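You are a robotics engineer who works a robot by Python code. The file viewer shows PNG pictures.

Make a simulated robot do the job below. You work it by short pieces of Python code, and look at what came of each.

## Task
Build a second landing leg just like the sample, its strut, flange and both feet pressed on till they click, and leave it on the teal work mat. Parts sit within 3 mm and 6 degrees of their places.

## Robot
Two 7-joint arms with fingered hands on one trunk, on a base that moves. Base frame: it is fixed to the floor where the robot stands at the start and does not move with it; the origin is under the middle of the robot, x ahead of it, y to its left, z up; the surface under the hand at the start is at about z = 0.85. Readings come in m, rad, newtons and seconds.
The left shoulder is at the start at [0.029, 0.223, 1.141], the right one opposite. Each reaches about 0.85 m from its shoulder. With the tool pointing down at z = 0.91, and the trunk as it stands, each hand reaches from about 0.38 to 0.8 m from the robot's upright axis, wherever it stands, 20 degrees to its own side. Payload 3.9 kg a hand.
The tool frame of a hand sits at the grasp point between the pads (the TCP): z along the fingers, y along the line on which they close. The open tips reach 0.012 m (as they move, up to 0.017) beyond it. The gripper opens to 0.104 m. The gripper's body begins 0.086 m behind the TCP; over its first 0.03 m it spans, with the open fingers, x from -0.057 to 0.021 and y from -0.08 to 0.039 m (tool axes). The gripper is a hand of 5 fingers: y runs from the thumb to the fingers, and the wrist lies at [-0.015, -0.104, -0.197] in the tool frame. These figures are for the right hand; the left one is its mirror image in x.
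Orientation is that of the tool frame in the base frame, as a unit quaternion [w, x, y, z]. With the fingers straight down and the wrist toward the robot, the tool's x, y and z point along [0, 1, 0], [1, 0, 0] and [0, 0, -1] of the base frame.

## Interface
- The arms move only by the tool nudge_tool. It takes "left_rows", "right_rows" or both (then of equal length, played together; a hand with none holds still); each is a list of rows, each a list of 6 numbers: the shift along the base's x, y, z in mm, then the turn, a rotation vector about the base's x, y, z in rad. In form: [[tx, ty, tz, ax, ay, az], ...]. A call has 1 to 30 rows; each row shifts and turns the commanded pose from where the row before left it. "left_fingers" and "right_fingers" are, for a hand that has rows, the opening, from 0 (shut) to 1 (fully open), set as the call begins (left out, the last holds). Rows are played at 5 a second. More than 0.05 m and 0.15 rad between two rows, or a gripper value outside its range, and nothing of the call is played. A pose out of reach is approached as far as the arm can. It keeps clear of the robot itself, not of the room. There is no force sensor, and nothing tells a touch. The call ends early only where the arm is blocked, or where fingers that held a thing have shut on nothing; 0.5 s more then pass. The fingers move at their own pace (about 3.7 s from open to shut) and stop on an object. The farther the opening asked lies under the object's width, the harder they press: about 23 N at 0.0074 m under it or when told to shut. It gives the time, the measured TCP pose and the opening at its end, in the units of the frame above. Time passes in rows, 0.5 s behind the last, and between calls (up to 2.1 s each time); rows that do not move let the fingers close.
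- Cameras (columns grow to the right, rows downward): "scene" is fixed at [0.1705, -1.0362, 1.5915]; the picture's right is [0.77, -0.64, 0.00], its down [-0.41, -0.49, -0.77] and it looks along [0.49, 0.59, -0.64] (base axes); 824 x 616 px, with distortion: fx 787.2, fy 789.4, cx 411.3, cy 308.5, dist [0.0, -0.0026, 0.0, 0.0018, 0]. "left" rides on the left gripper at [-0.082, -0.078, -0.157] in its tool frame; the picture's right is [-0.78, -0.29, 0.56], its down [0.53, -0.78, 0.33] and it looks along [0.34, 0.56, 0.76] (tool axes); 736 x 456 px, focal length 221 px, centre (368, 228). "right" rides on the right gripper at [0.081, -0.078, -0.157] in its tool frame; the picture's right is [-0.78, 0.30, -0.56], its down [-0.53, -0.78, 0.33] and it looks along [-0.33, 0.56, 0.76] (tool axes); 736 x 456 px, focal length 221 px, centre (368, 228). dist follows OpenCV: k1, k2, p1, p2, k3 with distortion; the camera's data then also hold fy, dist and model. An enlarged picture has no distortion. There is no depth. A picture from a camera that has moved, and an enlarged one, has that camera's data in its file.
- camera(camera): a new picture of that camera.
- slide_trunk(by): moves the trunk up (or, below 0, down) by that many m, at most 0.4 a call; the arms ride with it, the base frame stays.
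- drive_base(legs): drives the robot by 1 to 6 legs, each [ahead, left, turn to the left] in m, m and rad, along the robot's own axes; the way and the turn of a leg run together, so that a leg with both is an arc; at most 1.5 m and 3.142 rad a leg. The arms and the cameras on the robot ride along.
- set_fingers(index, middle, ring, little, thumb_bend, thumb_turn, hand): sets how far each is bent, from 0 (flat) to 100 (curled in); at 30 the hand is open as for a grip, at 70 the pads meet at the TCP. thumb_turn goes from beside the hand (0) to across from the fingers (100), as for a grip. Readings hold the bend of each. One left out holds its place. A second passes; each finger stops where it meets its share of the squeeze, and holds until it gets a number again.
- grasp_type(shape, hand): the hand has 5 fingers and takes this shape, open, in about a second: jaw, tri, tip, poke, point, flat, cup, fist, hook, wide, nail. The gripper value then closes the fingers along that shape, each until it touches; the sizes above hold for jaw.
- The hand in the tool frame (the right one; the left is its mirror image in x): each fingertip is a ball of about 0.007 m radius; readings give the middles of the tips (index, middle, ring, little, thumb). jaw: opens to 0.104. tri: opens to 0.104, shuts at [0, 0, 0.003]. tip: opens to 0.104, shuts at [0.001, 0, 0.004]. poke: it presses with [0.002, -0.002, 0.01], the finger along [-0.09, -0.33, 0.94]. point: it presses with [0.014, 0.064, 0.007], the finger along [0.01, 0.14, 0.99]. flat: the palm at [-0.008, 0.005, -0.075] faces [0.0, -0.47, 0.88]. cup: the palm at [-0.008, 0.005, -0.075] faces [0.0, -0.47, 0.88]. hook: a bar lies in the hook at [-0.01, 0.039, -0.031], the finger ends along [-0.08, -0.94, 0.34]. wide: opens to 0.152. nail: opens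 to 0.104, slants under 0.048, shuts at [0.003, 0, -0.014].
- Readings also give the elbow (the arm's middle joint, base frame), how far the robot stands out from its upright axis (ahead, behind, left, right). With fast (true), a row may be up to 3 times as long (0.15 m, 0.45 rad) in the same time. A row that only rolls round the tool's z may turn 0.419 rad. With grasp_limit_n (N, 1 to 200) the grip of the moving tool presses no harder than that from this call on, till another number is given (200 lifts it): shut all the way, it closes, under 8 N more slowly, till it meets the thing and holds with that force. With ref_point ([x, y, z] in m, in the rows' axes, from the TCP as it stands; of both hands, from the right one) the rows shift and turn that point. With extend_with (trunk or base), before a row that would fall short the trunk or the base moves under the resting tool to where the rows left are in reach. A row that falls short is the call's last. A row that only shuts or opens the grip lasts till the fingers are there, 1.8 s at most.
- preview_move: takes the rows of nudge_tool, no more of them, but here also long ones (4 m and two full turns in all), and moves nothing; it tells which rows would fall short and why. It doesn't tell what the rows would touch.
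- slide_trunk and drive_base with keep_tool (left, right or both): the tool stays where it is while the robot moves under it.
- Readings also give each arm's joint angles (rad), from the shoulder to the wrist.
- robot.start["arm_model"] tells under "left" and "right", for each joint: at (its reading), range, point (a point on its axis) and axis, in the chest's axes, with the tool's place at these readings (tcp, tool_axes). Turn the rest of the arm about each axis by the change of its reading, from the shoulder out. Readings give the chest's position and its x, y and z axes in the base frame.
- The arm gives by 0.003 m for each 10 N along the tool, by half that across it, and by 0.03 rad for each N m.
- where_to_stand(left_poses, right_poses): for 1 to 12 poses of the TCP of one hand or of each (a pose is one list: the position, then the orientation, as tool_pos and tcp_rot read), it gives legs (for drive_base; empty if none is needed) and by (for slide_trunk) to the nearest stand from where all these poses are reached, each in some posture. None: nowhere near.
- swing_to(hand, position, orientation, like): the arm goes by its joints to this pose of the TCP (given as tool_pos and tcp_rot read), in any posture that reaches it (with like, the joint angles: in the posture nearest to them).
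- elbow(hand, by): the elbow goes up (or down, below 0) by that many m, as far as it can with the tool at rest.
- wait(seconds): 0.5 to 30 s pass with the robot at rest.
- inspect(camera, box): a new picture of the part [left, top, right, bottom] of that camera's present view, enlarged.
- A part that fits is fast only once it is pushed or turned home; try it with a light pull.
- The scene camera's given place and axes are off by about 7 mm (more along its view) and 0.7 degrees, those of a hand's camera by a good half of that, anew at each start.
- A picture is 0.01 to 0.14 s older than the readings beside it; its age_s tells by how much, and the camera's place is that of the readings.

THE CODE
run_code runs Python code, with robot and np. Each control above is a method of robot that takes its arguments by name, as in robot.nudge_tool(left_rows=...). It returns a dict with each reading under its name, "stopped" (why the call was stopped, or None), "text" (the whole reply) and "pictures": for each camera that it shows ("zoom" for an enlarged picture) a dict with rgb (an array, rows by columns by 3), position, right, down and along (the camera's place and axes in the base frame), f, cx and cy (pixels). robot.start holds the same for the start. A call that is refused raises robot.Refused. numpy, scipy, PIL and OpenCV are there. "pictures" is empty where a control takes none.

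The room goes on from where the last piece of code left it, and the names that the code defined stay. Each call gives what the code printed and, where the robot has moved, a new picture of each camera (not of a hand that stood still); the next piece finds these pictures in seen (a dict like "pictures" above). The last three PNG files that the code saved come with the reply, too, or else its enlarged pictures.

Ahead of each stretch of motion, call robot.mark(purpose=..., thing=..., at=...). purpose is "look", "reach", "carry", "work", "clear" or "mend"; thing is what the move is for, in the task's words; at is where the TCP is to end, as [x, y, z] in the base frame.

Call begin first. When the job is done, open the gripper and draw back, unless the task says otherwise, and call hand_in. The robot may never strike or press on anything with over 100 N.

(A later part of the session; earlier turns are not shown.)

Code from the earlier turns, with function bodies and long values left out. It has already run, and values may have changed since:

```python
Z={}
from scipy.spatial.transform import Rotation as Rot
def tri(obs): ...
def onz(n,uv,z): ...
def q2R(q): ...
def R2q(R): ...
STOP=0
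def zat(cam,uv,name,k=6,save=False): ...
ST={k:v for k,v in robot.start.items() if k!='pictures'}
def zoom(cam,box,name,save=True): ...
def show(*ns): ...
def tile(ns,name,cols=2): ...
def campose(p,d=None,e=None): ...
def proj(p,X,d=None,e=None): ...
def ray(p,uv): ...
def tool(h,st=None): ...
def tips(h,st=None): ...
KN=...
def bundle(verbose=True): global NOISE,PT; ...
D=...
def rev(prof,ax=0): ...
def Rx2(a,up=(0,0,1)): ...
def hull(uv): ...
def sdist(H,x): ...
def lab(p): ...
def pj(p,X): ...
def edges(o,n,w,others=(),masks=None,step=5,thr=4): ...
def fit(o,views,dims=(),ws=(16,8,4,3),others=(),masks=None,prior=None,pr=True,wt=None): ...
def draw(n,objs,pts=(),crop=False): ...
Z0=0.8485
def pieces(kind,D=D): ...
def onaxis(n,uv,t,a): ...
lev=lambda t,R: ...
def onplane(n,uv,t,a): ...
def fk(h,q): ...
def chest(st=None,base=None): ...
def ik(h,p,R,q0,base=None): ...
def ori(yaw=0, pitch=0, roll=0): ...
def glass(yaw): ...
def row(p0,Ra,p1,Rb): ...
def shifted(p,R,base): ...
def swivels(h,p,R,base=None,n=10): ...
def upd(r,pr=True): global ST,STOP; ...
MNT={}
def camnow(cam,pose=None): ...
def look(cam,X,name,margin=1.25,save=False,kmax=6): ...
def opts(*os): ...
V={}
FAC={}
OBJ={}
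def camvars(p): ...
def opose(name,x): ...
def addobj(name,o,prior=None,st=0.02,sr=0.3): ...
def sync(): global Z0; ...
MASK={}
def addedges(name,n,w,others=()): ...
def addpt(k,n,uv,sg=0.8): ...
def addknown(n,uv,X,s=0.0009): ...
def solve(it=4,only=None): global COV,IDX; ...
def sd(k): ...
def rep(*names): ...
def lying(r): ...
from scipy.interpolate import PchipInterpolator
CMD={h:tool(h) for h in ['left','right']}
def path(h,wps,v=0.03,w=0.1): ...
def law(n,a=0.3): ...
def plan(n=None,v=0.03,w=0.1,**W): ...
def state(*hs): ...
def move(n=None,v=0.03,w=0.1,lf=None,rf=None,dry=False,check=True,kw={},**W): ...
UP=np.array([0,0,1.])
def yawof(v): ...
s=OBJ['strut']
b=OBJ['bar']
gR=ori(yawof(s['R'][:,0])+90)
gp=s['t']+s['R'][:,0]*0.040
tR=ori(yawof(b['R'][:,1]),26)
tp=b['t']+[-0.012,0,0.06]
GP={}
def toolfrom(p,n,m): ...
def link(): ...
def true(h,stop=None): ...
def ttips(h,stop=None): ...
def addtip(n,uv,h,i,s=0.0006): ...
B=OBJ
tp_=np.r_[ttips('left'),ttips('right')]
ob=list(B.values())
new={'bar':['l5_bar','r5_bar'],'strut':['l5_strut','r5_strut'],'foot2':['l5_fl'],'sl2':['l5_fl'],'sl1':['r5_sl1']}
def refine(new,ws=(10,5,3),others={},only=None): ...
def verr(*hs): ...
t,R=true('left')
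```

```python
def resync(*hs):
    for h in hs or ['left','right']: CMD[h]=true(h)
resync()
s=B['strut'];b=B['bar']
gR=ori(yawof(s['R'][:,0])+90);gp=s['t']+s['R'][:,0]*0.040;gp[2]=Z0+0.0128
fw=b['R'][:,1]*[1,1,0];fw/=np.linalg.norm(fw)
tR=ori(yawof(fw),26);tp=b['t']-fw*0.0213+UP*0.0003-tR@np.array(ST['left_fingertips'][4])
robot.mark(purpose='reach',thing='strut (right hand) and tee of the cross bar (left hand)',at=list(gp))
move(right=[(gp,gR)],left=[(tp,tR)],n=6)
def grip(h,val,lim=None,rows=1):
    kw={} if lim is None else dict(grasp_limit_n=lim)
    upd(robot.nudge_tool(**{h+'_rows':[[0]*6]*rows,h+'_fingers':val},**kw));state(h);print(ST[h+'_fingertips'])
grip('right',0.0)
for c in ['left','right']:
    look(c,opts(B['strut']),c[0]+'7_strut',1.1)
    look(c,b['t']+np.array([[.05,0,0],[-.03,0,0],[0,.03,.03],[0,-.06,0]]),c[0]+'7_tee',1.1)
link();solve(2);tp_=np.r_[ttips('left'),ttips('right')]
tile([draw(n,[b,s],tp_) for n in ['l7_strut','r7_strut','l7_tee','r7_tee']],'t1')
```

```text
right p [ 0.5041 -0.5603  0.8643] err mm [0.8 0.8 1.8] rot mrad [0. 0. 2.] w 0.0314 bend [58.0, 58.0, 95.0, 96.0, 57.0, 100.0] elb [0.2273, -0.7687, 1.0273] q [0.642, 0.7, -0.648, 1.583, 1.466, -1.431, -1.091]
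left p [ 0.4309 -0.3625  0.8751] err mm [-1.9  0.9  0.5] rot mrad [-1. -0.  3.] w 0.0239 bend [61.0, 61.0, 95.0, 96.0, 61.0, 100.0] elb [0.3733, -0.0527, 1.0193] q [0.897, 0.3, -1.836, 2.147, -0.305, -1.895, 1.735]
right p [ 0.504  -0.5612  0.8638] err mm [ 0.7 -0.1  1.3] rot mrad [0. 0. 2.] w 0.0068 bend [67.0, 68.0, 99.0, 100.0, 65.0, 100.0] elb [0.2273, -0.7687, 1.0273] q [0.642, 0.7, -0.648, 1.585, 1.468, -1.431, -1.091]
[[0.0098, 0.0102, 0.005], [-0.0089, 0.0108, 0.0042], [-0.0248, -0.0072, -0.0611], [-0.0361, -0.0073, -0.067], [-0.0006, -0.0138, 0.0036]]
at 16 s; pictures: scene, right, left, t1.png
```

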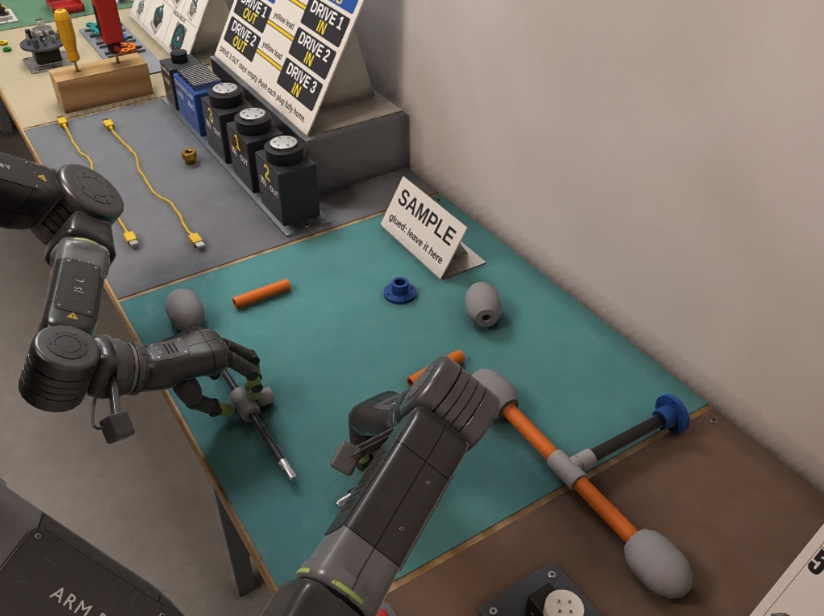

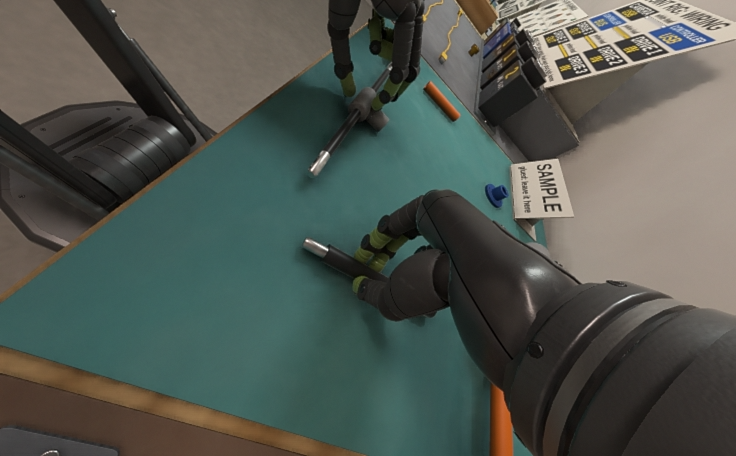

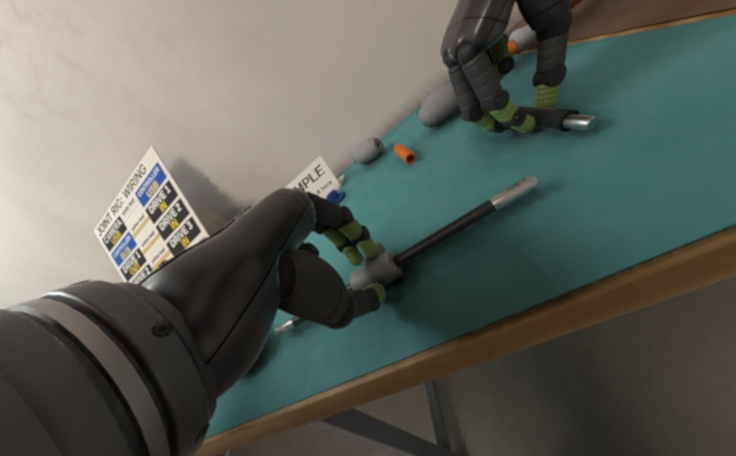

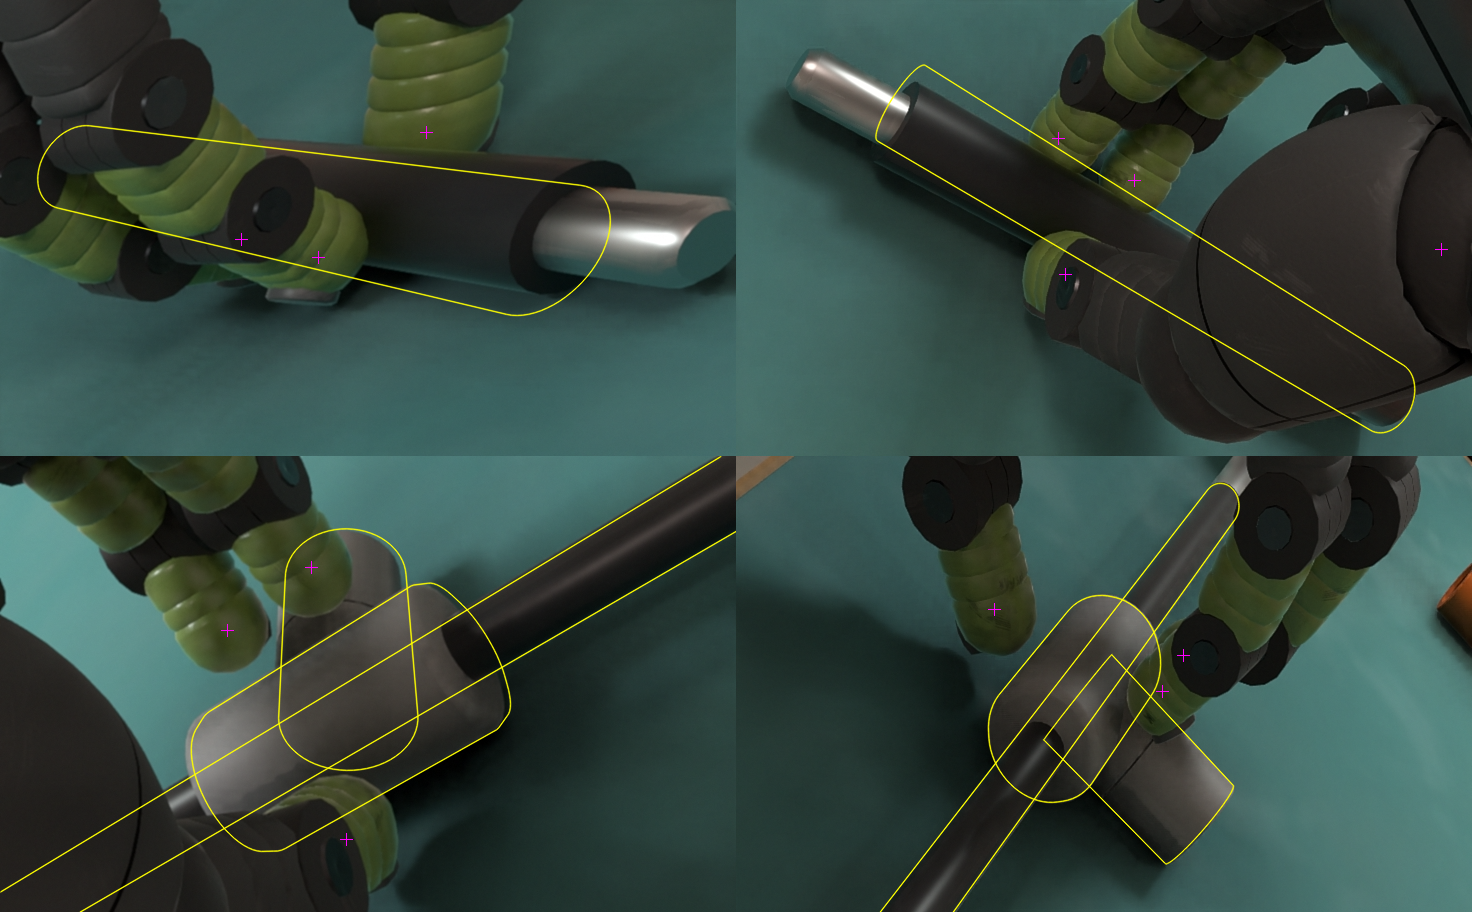

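```python
MASK['l7_tee']=[(0,0,360,220),(0,310,410,456),(0,150,200,456)];MASK['r7_tee']=[(380,0,700,290),(160,0,305,205)]
refine({'bar':['l7_tee','r7_tee']})
MASK['l7_strut']=[(0,0,375,456),(350,0,520,165)];MASK['r7_strut']=[(280,215,736,456),(450,0,736,456)]
o=dict(s);o['R']=Rot.from_rotvec([0,0,0.04]).as_matrix()@s['R'];o['t']=s['t']+[0,-.0035,0]
addobj('strut7',o);refine({'strut7':['l7_strut','r7_strut']},ws=(14,7,3))
def inhand(name,h,stop=None):
    t,R=true(h,stop);o=B[name];return R.T@(o['t']-t),R.T@o['R']
rep('bar','strut7');verr();t,R=inhand('strut7','right');print(t,R[:,0],t+R[:,0]*0.04)
print((ttips('left')[[0,1,4]]-b['t'])@b['R'])
tp_=np.r_[ttips('left'),ttips('right')]
tile([draw(n,[B['strut7']],tp_) for n in ['l7_strut','r7_strut']],'t1')
```

```text
bar l7_tee 185 med px 0.53 | bar r7_tee 152 med px 0.39 | cost 410
strut7 l7_strut 74 med px 0.36 | strut7 r7_strut 90 med px 0.16 | cost 426
bar t [ 0.4372 -0.3641  0.862 ] ax [-0.0994 -0.995   0.0012] [ 0.9934 -0.0993 -0.0574] sd [0.3 0.3 0.3 2.9 0.9 1. ]
strut7 t [ 0.4631 -0.5615  0.8579] ax [ 0.9993 -0.0365 -0.0081]  sd [0.3 0.3 0.4 1.  3.  2.2]
left true [ 0.4322 -0.3628  0.8742] -cmd [-0.6  0.6 -0.4] [ 0.1 -1.2  2. ]
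right true [ 0.5036 -0.561   0.8645] -cmd [0.4 0.2 2.1] [-1.2 -0.8  2.6]
[ 0.0404 -0.0034  0.0066] [-0.9993  0.0354  0.0089] [ 0.0004 -0.002   0.007 ]
[[ 0.0086  0.0123  0.0181]
 [-0.009   0.0119  0.0171]
 [-0.0005 -0.0218 -0.0015]]
at 16 s; pictures: t1.png
```

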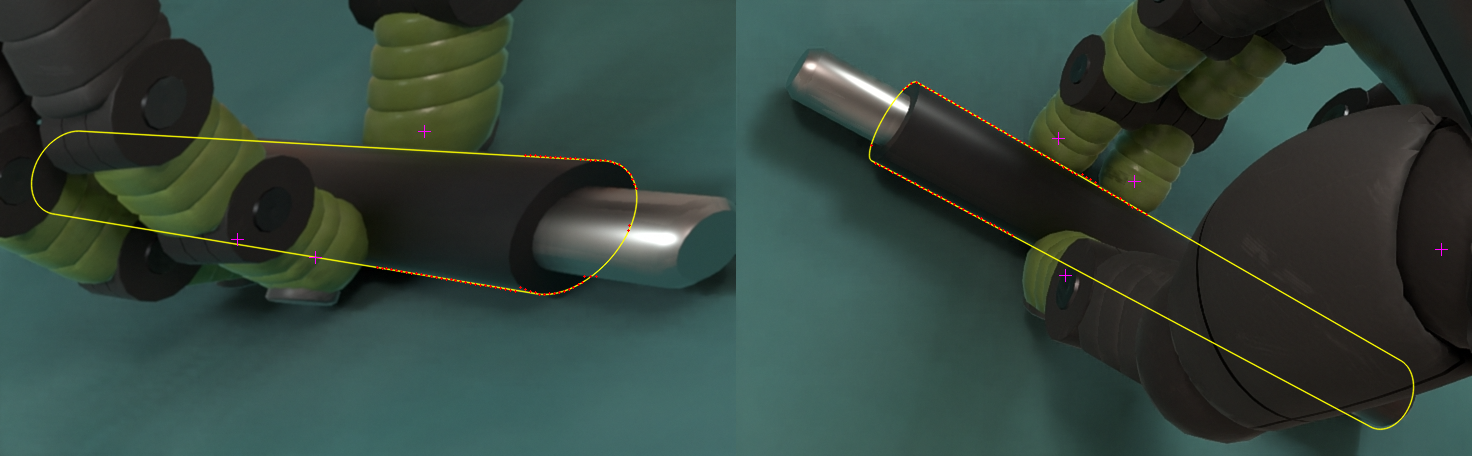

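```python
robot.mark(purpose='carry',thing='strut',at=[0.538,-0.374,0.868])
p,R=CMD['right'];move(right=[(p+[0.001,0.004,0.012],R)],n=3)
def carried(name,h,ih):
    t,R=true(h);return dict(kind=B[name]['kind'],t=t+R@ih[0],R=R@ih[1])
IH={'strut':inhand('strut7','right',7)}
def guess(kind,h,ih):
    t,R=tool(h);return dict(kind=kind,t=t+R@ih[0],R=R@ih[1])
o=guess('strut','right',IH['strut'])
for c in ['left','right']:
    look(c,opts(o),c[0]+'8_strut',1.1)
    look(c,b['t']+np.array([[.05,0,0],[-.03,0,0],[0,.03,.03],[0,-.06,0]]),c[0]+'8_tee',1.1)
link();solve(2);print(STOP,ST['right_fingertips'])
addobj('strut8',carried('strut7','right',IH['strut']))
tile([draw(n,[B['strut8']]) for n in ['l8_strut','r8_strut']],'t1')
```

```text
right p [ 0.5053 -0.557   0.8766] err mm [1.  0.1 2.1] rot mrad [0. 0. 2.] w 0.0071 bend [67.0, 68.0, 100.0, 100.0, 65.0, 100.0] elb [0.2332, -0.7682, 1.0293] q [0.661, 0.698, -0.646, 1.602, 1.47, -1.447, -1.061]
8 [[0.0068, 0.0101, 0.0036], [-0.0091, 0.0102, 0.0033], [-0.0255, -0.005, -0.0653], [-0.0371, -0.005, -0.0712], [-0.0002, -0.0139, 0.0028]]
at 17 s; pictures: scene, right, t1.png
```

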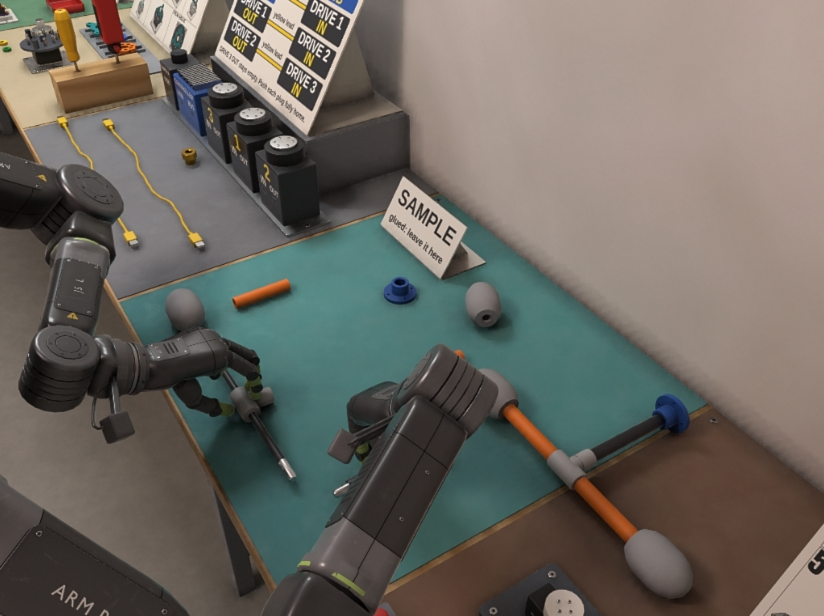

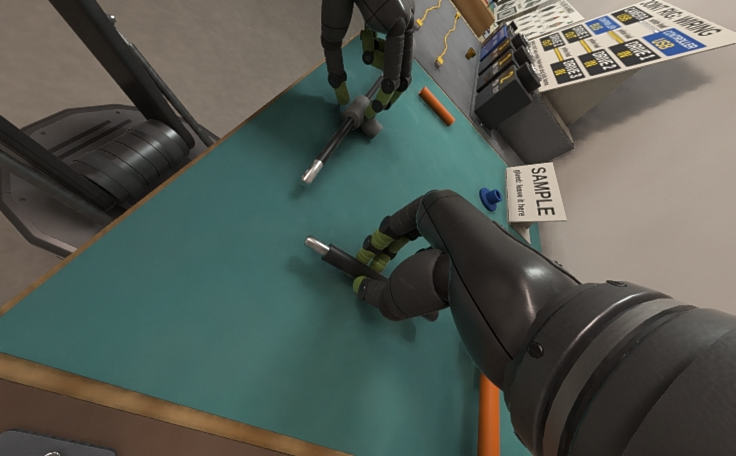

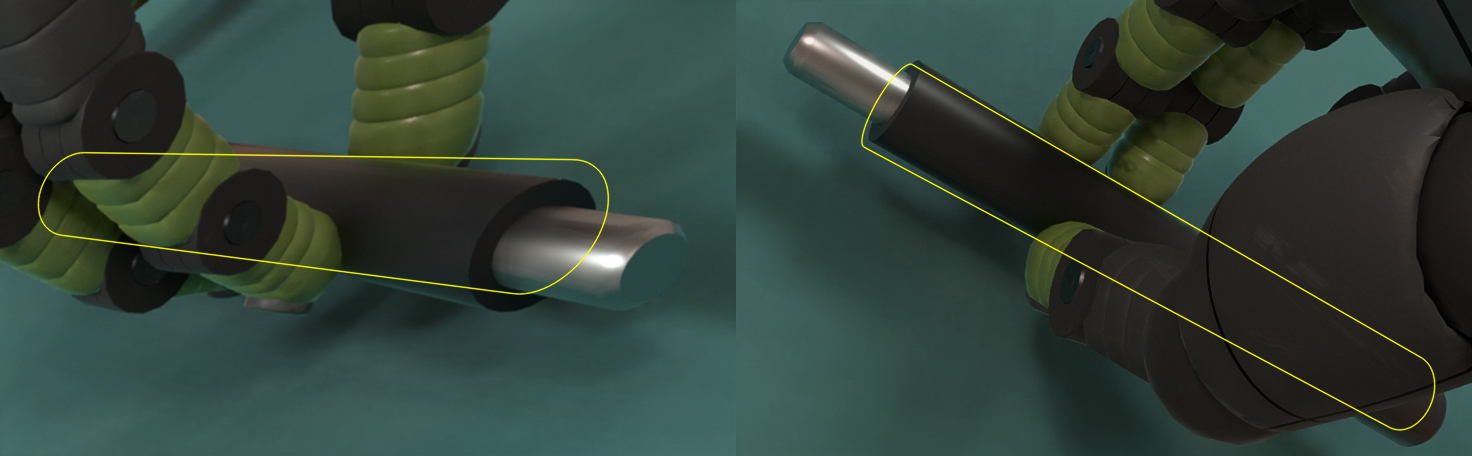

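```python
def same(h,a,b_):
    pa,pb=GP[h,a],GP[h,b_]
    def f(x,y):
        o1,R1=campose(pa,x);o2,R2=campose(pb,y);return np.r_[(o1-o2)/.00015,Rot.from_matrix(R1@R2.T).as_rotvec()/.0005]
    FAC['same',h,a,b_]=([('n',h,a),('n',h,b_)],f,0)
print(Z['l8_tee']['position'],Z['l7_tee']['position'])
same('left',7,8)
MASK['l8_tee']=MASK['l7_tee'];MASK['r8_tee']=[(370,0,700,300),(150,0,315,215)]
refine({'bar':['l8_tee','r8_tee']})
MASK['l8_strut']=[(0,0,350,456),(340,0,495,175)];MASK['r8_strut']=[(280,215,600,456),(450,0,736,385),(590,380,640,456)]
o=B['strut8'];o=dict(o);o['R']=Rot.from_rotvec([0,0,-0.035]).as_matrix()@o['R'];o['t']=o['t']+[0.001,.0015,-.0005]
addobj('strut8',o);refine({'strut8':['l8_strut','r8_strut']},ws=(14,7,3))
rep('bar','strut8');verr();t,R=IH['strut']=inhand('strut8','right');print(t,R[:,0],t+R[:,0]*0.04)
tile([draw(n,[B['strut8']]) for n in ['l8_strut','r8_strut']],'t1')
```

```text
[ 0.285  -0.4292  0.9819] [ 0.2849 -0.4292  0.9819]
bar l8_tee 184 med px 0.45 | bar r8_tee 148 med px 0.27 | cost 463
strut8 l8_strut 65 med px 0.33 | strut8 r8_strut 125 med px 0.49 | cost 488
bar t [ 0.4372 -0.364   0.8621] ax [-0.0994 -0.9951  0.0014] [ 0.9934 -0.0993 -0.0572] sd [0.3 0.3 0.3 2.5 0.9 1. ]
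strut8 t [ 0.4653 -0.5555  0.8679] ax [ 0.9967 -0.0781  0.0231]  sd [0.3 0.3 0.4 1.  2.3 1.6]
left true [ 0.4322 -0.3628  0.8743] -cmd [-0.7  0.6 -0.3] [-0.2 -1.2  2.4]
right true [ 0.5047 -0.557   0.876 ] -cmd [0.5 0.1 1.5] [-0.3  0.3  2.6]
[ 0.0394 -0.0013  0.0081] [-0.9997 -0.0063 -0.0234] [-0.0005 -0.0016  0.0072]
at 17 s; pictures: t1.png
```

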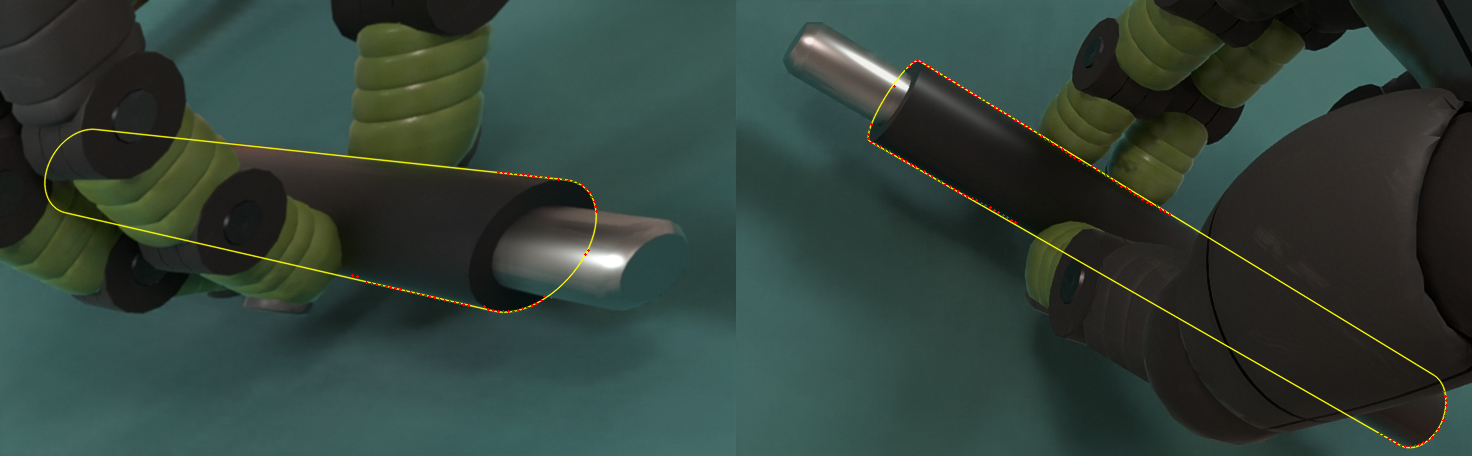

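```python
resync()
def align(a,b_):
    a=a/np.linalg.norm(a);b_=b_/np.linalg.norm(b_);v=np.cross(a,b_);s=np.linalg.norm(v)
    return np.eye(3) if s<1e-9 else Rot.from_rotvec(v/s*np.arctan2(s,a@b_)).as_matrix()
def place(ih,Rnom,origin,axis):
    R=align(Rnom@ih[1][:,0],np.array(axis,float))@Rnom;return np.array(origin)-R@ih[0],R
mouth=b['t']+b['R'][:,1]*D['sock_l'];fw=b['R'][:,1]*[1,1,0];fw/=np.linalg.norm(fw);ax=fw-UP*0.006
p1,R1=place(IH['strut'],ori(yawof(fw)+90),mouth+ax*0.026,ax);print(mouth,p1)
p0=CMD['right'][0]
robot.mark(purpose='carry',thing='strut',at=list(p1))
move(right=[((p0+p1)/2+[0,0,0.02],R1),(p1,R1)],n=9)
o=guess('strut','right',IH['strut'])
look('right',opts(o),'r9_strut',1.1)
for c in ['left','right','scene']:
    look(c,mouth+np.array([[.045,0,0],[-.045,0,0],[0,.02,.02],[-.04,-.04,0]]),c[0]+'9_tee',1.1)
look('right',opts(b),'r9_bar',1.1)
link();solve(2);same('left',8,9)
addobj('strut9',carried('strut7','right',IH['strut']))
tile([draw(n,[B['strut9'],b]) for n in ['r9_strut','r9_tee','l9_tee','r9_bar']],'t1');show('s9_tee')
```

```text
[ 0.4726 -0.3675  0.8601] [ 0.5381 -0.3725  0.8669]
right p [ 0.5394 -0.3706  0.8662] err mm [ 1.3  1.9 -0.7] rot mrad [ 0. -3.  3.] w 0.0071 bend [67.0, 68.0, 100.0, 100.0, 65.0, 100.0] elb [0.3068, -0.6531, 1.0075] q [0.796, 0.288, -0.843, 1.447, 1.223, -1.361, -0.792]
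at 20 s; pictures: scene, right, t1.png, s9_tee.png
```

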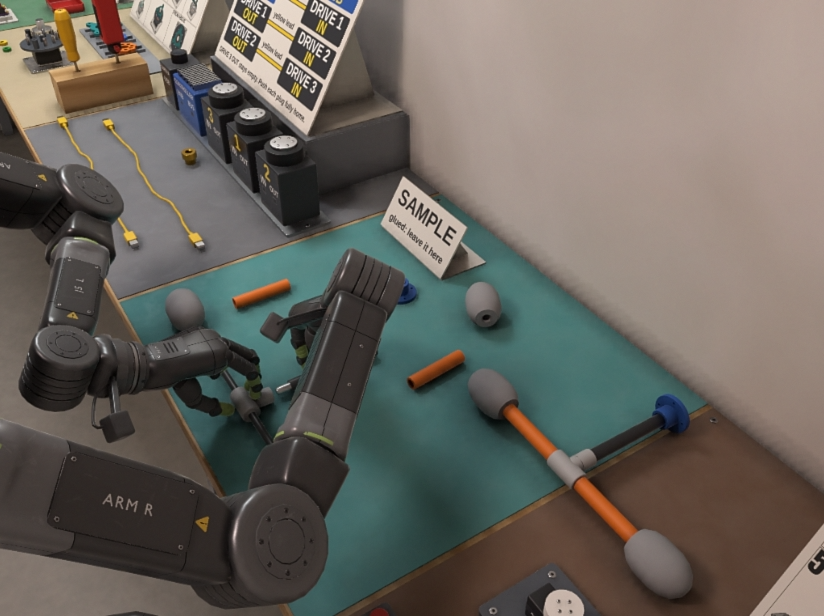

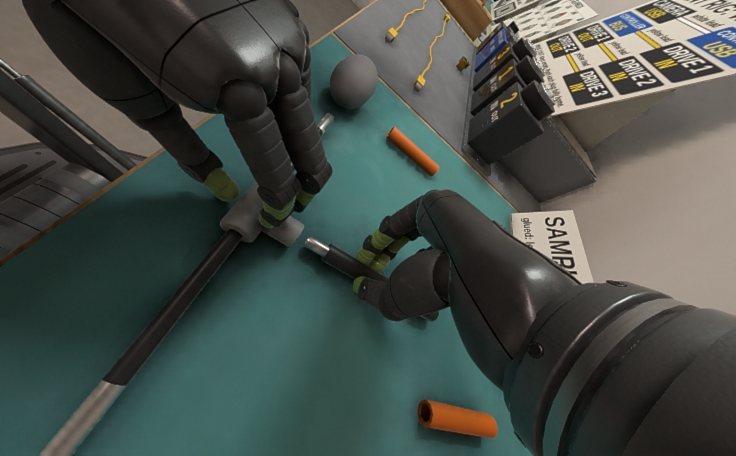

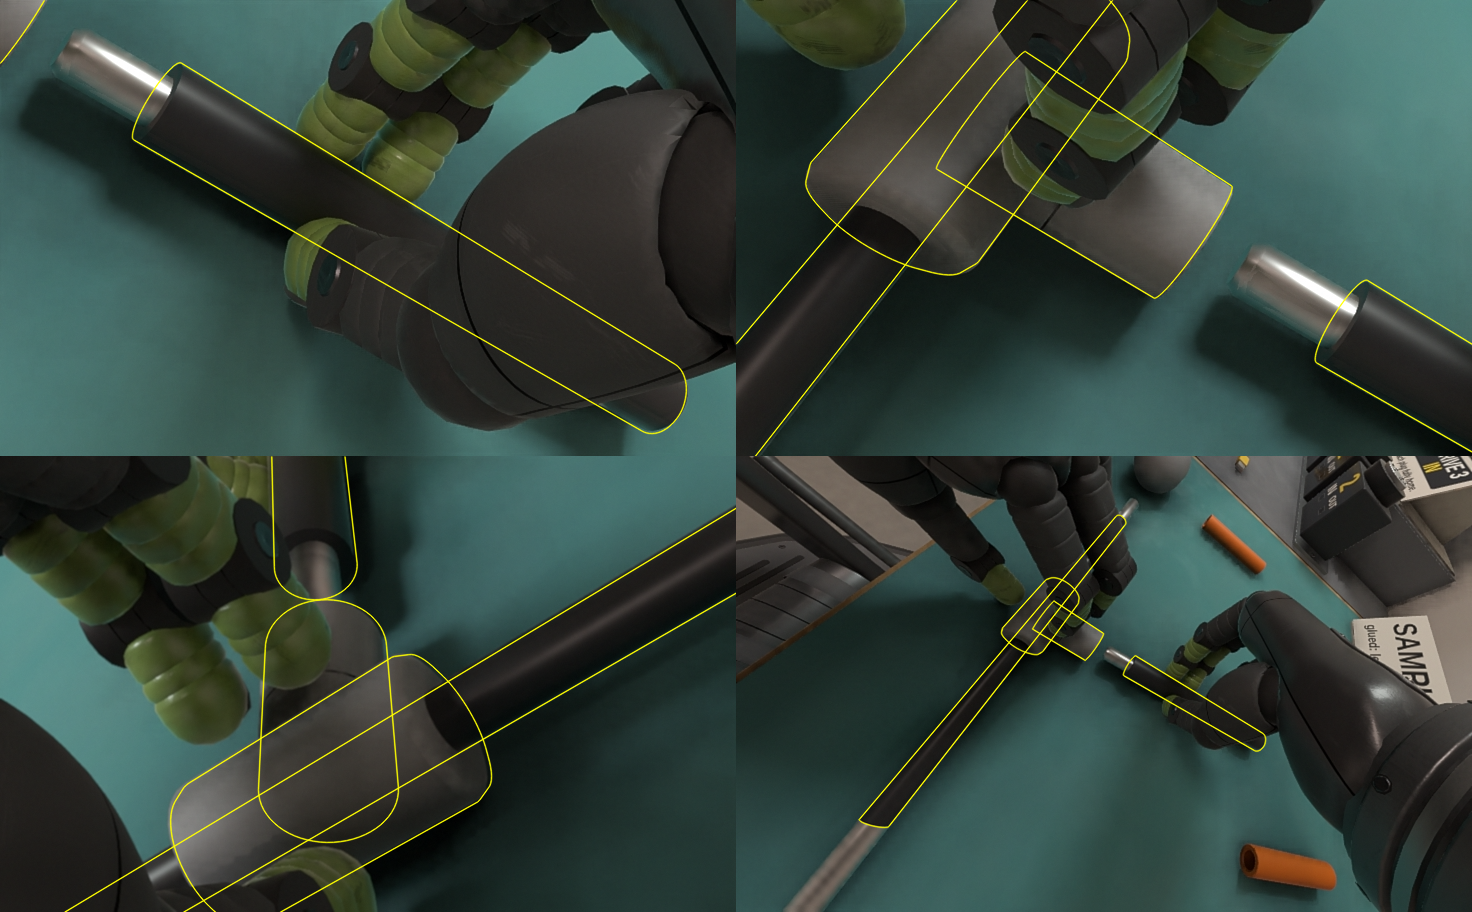

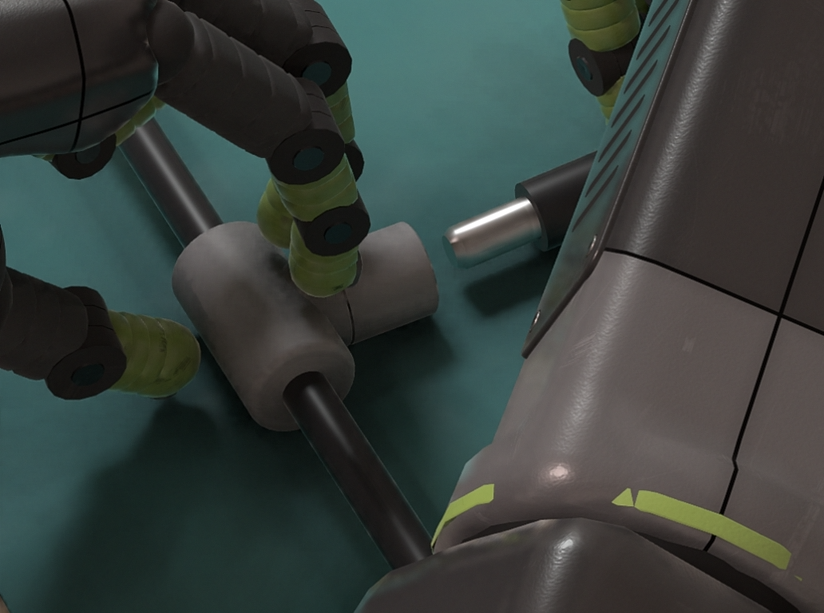

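```python
MASK['r9_tee']=[(250,0,560,150),(260,100,420,210)];MASK['l9_tee']=[[(0,0),(270,0),(335,190),(300,240),(0,320)],(0,380,390,456),(0,240,170,456)]
MASK['r9_strut']=[(275,210,600,456),(445,0,736,378),(590,370,635,456)]
MASK['s9_tee']=[(0,0,370,130),(255,100,372,300),[(600,140),(824,0),(824,613),(390,613),(430,520),(525,340)]]
look('right',opts(B['sl2']),'r9_sl2');look('right',opts(B['sl1'],B['foot1']),'r9_sl1')
refine({'bar':['l9_tee','r9_tee','s9_tee'],'strut9':['l9_tee','r9_strut','s9_tee'],'sl2':['r9_sl2'],'sl1':['r9_sl1'],'foot1':['r9_sl1']},ws=(8,4,3),others={'strut9':['bar']})
rep('bar','strut9');verr();t,R=IH['strut']=inhand('strut9','right');print(t,R[:,0],t+R[:,0]*0.04)
o=B['strut9'];mouth=b['t']+b['R'][:,1]*D['sock_l'];print('pin tip in bar frame',(o['t']-o['R'][:,0]*.02-mouth)@b['R']*1000,o['R'][:,0]@b['R'])
tile([draw(n,[B['strut9'],b]) for n in ['l9_tee','s9_tee']],'t1')
```

```text
bar l9_tee 215 med px 0.4 | bar r9_tee 230 med px 0.25 | bar s9_tee 221 med px 0.4 | strut9 l9_tee 20 med px 0.1 | strut9 r9_strut 115 med px 0.31 | strut9 s9_tee 24 med px 0.15 | sl2 r9_sl2 236 med px 0.52 | sl1 r9_sl1 88 med px 0.24 | foot1 r9_sl1 95 med px 0.23 | cost 586
bar t [ 0.4372 -0.3639  0.8622] ax [-0.0999 -0.995   0.0015] [ 0.9933 -0.0998 -0.0588] sd [0.2 0.2 0.3 2.2 0.8 0.9]
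strut9 t [ 0.5003 -0.369   0.8595] ax [ 0.9958 -0.0911 -0.0026]  sd [0.3 0.3 0.3 1.  1.7 1.7]
left true [ 0.4321 -0.3621  0.8747] -cmd [-0.1  0.7  0.3] [0.  0.  1.1]
right true [ 0.5398 -0.3709  0.8664] -cmd [ 1.7  1.6 -0.5] [ 1.2 -4.4  1.6]
[ 0.0393 -0.0018  0.0079] [-0.9997  0.0004 -0.0225] [-0.0007 -0.0018  0.007 ]
pin tip in bar frame [-1.079   7.682  -0.1114] [-0.0088  0.9984  0.0561]
at 20 s; pictures: t1.png
```

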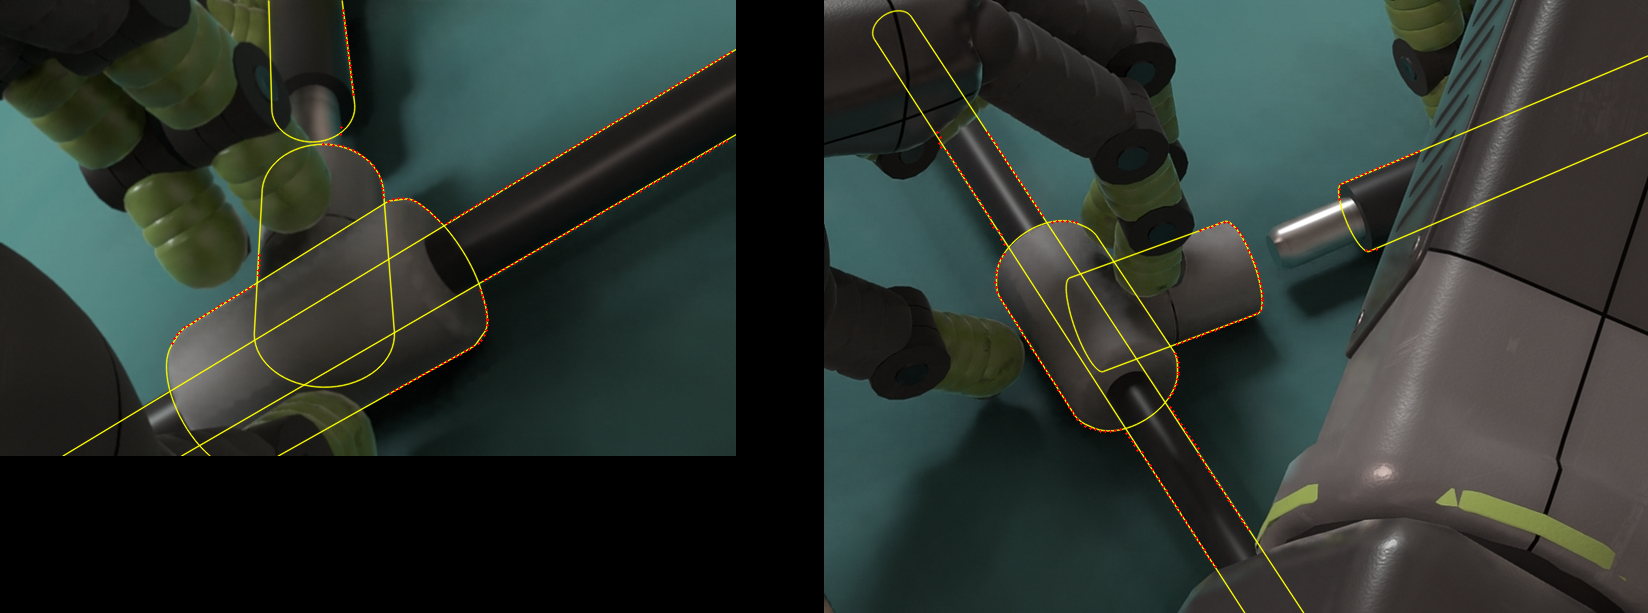

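```python
resync()
fw=b['R'][:,1]*[1,1,0];fw/=np.linalg.norm(fw);ax=fw-UP*0.006;Rn=ori(yawof(fw)+90)
W1=[place(IH['strut'],Rn,mouth+fw*d+UP*z,ax) for d,z in [(0.021,0.0002),(0.011,0.0008),(-0.002,0.0019)]]
robot.mark(purpose='work',thing='strut pressed into the tee',at=list(W1[-1][0]))
move(right=W1,n=8)
def teelook():
    k=str(STOP);o=guess('strut','right',IH['strut'])
    look('right',opts(o),'r'+k+'_strut',1.1)
    for c in ['left','right','scene']:
        look(c,mouth+np.array([[.03,0,0],[-.06,0,0],[0,.02,.02],[-.04,-.04,0]]),c[0]+k+'_tee',1.1)
    look('right',opts(B['sl2']),'r'+k+'_sl2');look('left',opts(B['sl2'],B['foot2']),'l'+k+'_sl2');look('right',opts(B['sl1']),'r'+k+'_sl1')
    link();refine({'sl2':['r'+k+'_sl2','l'+k+'_sl2'],'sl1':['r'+k+'_sl1']},ws=(12,5,3))
    addobj('strut'+k,carried('strut7','right',IH['strut']));verr();print(ST['left_fingertips'],ST['right_fingertips'])
    tile([draw(n,[B['strut'+k],b]) for n in ['r'+k+'_strut','r'+k+'_tee','l'+k+'_tee','s'+k+'_tee']],'t1')
teelook()
```

```text
right p [ 0.5112 -0.372   0.8697] err mm [ 1.1 -2.5  0.9] rot mrad [ 0. -0. -6.] w 0.0062 bend [68.0, 68.0, 100.0, 100.0, 65.0, 100.0] elb [0.2931, -0.6631, 0.9992] q [0.742, 0.335, -0.845, 1.587, 1.199, -1.367, -0.7]
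sl2 r10_sl2 217 med px 0.44 | sl2 l10_sl2 78 med px 0.24 | sl1 r10_sl1 168 med px 0.47 | cost 625
left true [ 0.4307 -0.3629  0.8755] -cmd [-1.4 -0.8  0.9] [-1.6  5.8 -3.4]
right true [ 0.5112 -0.3711  0.8698] -cmd [ 1.1 -1.6  1. ] [ 2.1  1.3 -6.2]
[[-0.0094, 0.0188, 0.0034], [0.0082, 0.018, 0.0041], [0.0247, -0.0072, -0.0545], [0.036, -0.009, -0.0619], [0.0002, -0.0227, 0.0039]] [[0.0093, 0.0094, 0.0047], [-0.0091, 0.0109, 0.0038], [-0.0255, -0.0039, -0.066], [-0.0371, -0.005, -0.0712], [-0.0036, -0.0143, 0.0024]]
at 22 s; pictures: scene, right, t1.png
```

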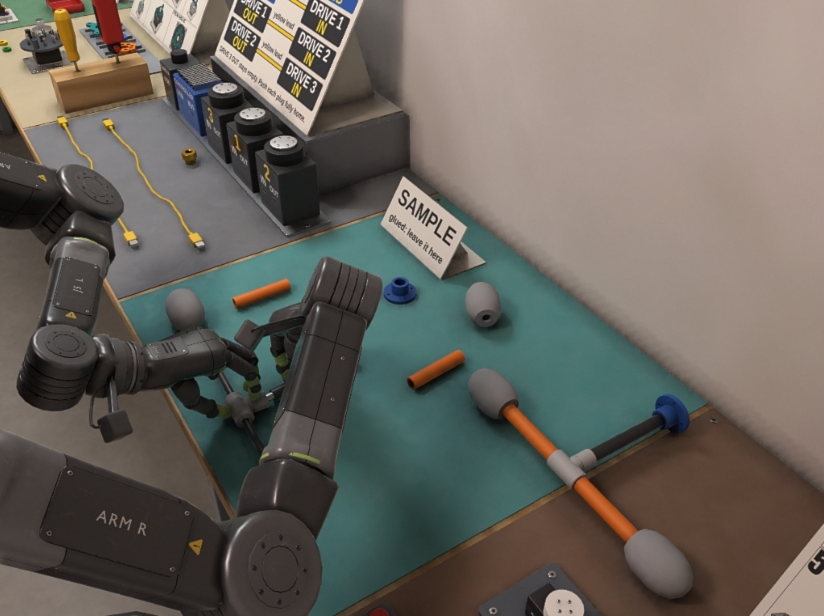

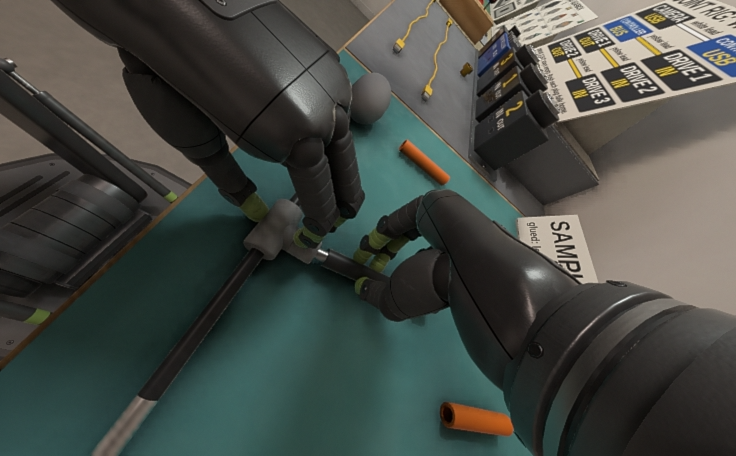

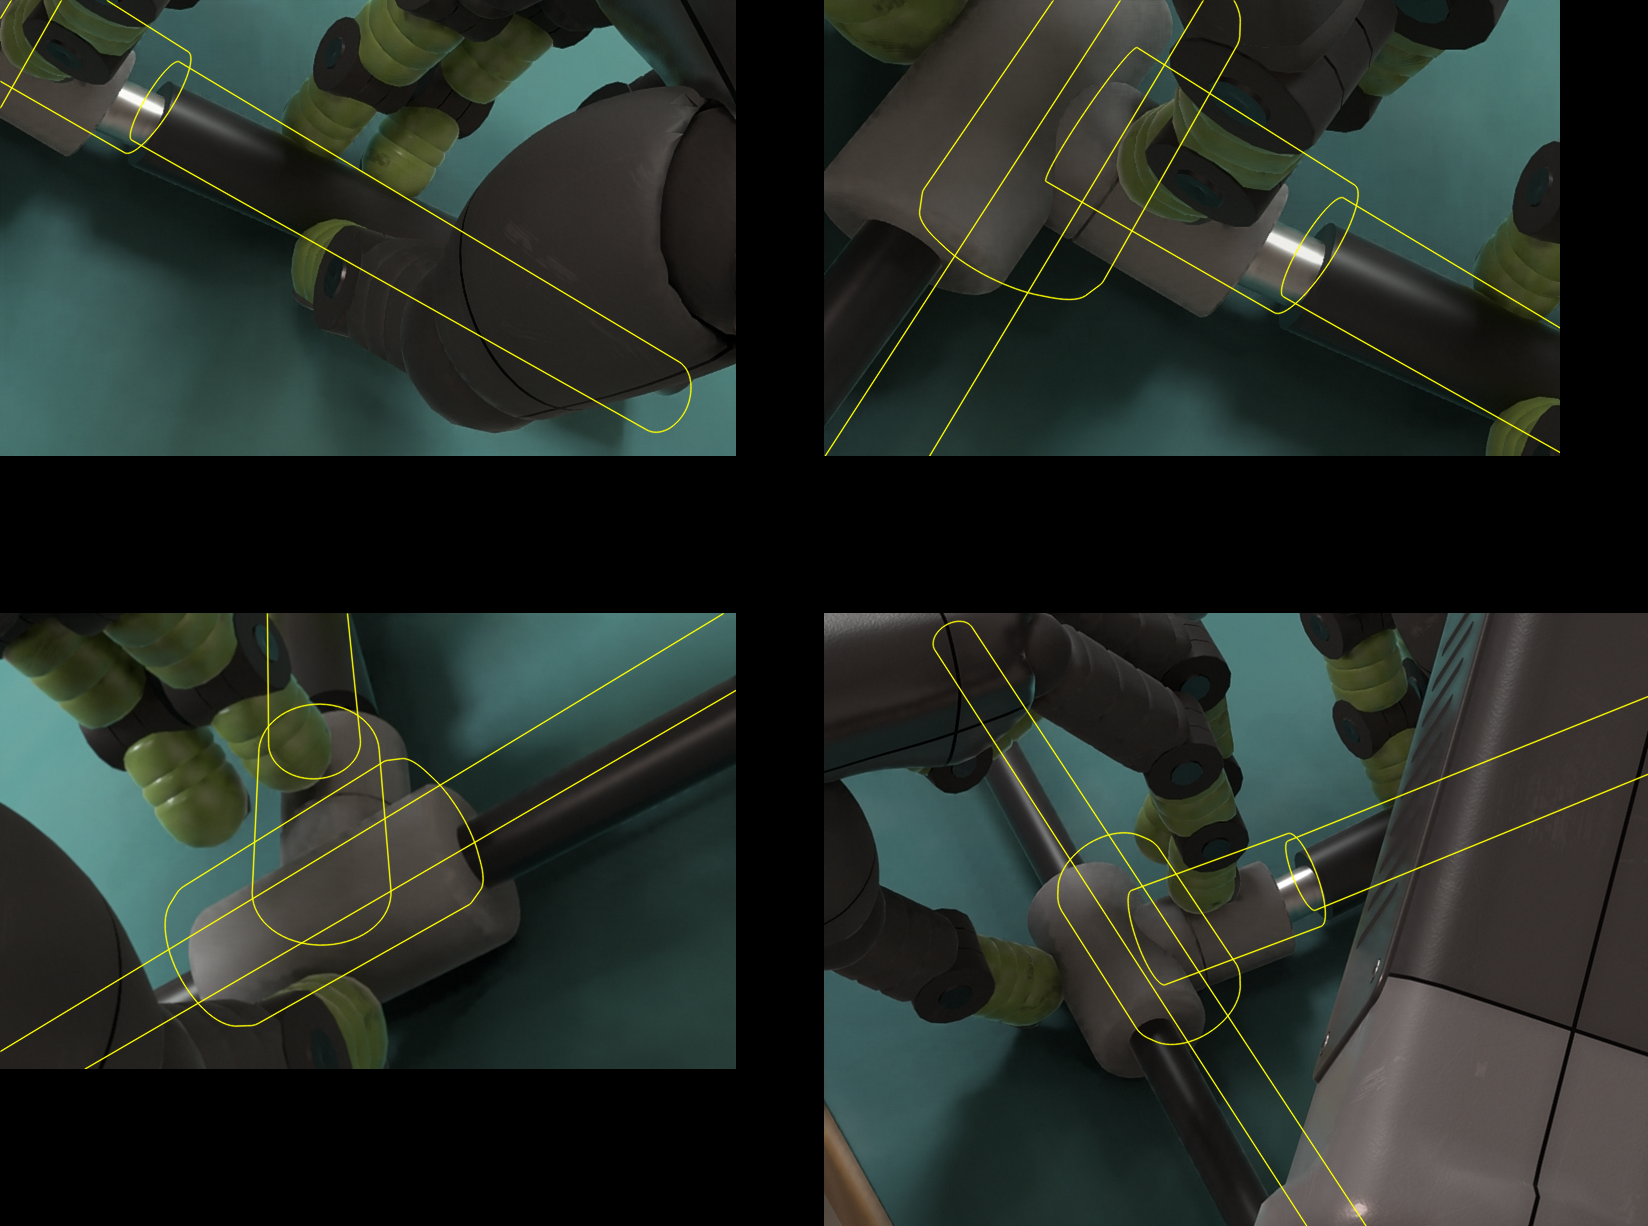

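```python
def moved(o,dt=(0,0,0),rv=(0,0,0)): return dict(kind=o['kind'],t=o['t']+dt,R=Rot.from_rotvec(rv).as_matrix()@o['R'])
MASK['r10_tee']=[(345,0,700,150),(290,95,475,230),(0,0,135,70)];MASK['l10_tee']=[[(0,0),(280,0),(335,130),(320,185),(200,245),(0,245)],(0,355,395,456),(0,240,190,456)]
MASK['r10_strut']=[(283,210,600,456),(445,0,736,378),(590,370,655,456),(0,0,140,90)]
MASK['s10_tee']=[(0,0,420,130),(305,100,428,302),[(615,0),(824,0),(824,613),(460,613),(485,460)],(100,290,245,420)]
addobj('bar10',moved(b,(-.0095,-.004,0),(0,0,.05)));addobj('strut10',moved(B['strut10'],(0,-.0035,0),(0,0,.09)))
refine({'bar10':['l10_tee','r10_tee','s10_tee'],'strut10':['l10_tee','r10_strut','s10_tee']},ws=(14,8,4,3),others={'strut10':['bar10']})
rep('bar10','strut10');t,R=inhand('strut10','right');print(t,R[:,0],t+R[:,0]*0.04)
o=B['strut10'];bb=B['bar10'];print('shoulder in bar frame',(o['t']-bb['t'])@bb['R']*1000,o['R'][:,0]@bb['R']);print((ttips('left')[[0,1,4]]-bb['t'])@bb['R'],(ttips('right')[[0,1,4]]-bb['t'])@bb['R'])
tile([draw(n,[o,bb]) for n in ['r10_strut','r10_tee','l10_tee','s10_tee']],'t1')
```

```text
bar10 l10_tee 63 med px 1.33 | bar10 r10_tee 103 med px 0.8 | bar10 s10_tee 99 med px 1.58 | strut10 l10_tee 22 med px 0.4 | strut10 r10_strut 108 med px 0.46 | strut10 s10_tee 34 med px 0.25 | cost 739
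bar10 t [ 0.427  -0.368   0.8637] ax [-0.1065 -0.9908  0.0835] [ 0.9907 -0.1129 -0.0765] sd [0.2 0.3 0.3 6.  3.3 1.8]
strut10 t [ 0.4723 -0.3726  0.8626] ax [ 0.9999 -0.0134 -0.0052]  sd [0.2 0.3 0.3 1.  2.9 1.8]
[ 0.0381 -0.0058  0.0084] [-0.9953  0.0937 -0.0247] [-0.0017 -0.002   0.0074]
shoulder in bar frame [-0.3562 45.5009  2.496 ] [-0.0936  0.9925  0.0791]
[[ 0.005   0.0207  0.0187]
 [-0.0126  0.0201  0.0191]
 [-0.0058 -0.0151 -0.0018]] [[-0.0152  0.074   0.0088]
 [-0.0167  0.0924  0.0107]
 [ 0.0085  0.087   0.0097]]
at 22 s; pictures: t1.png
```

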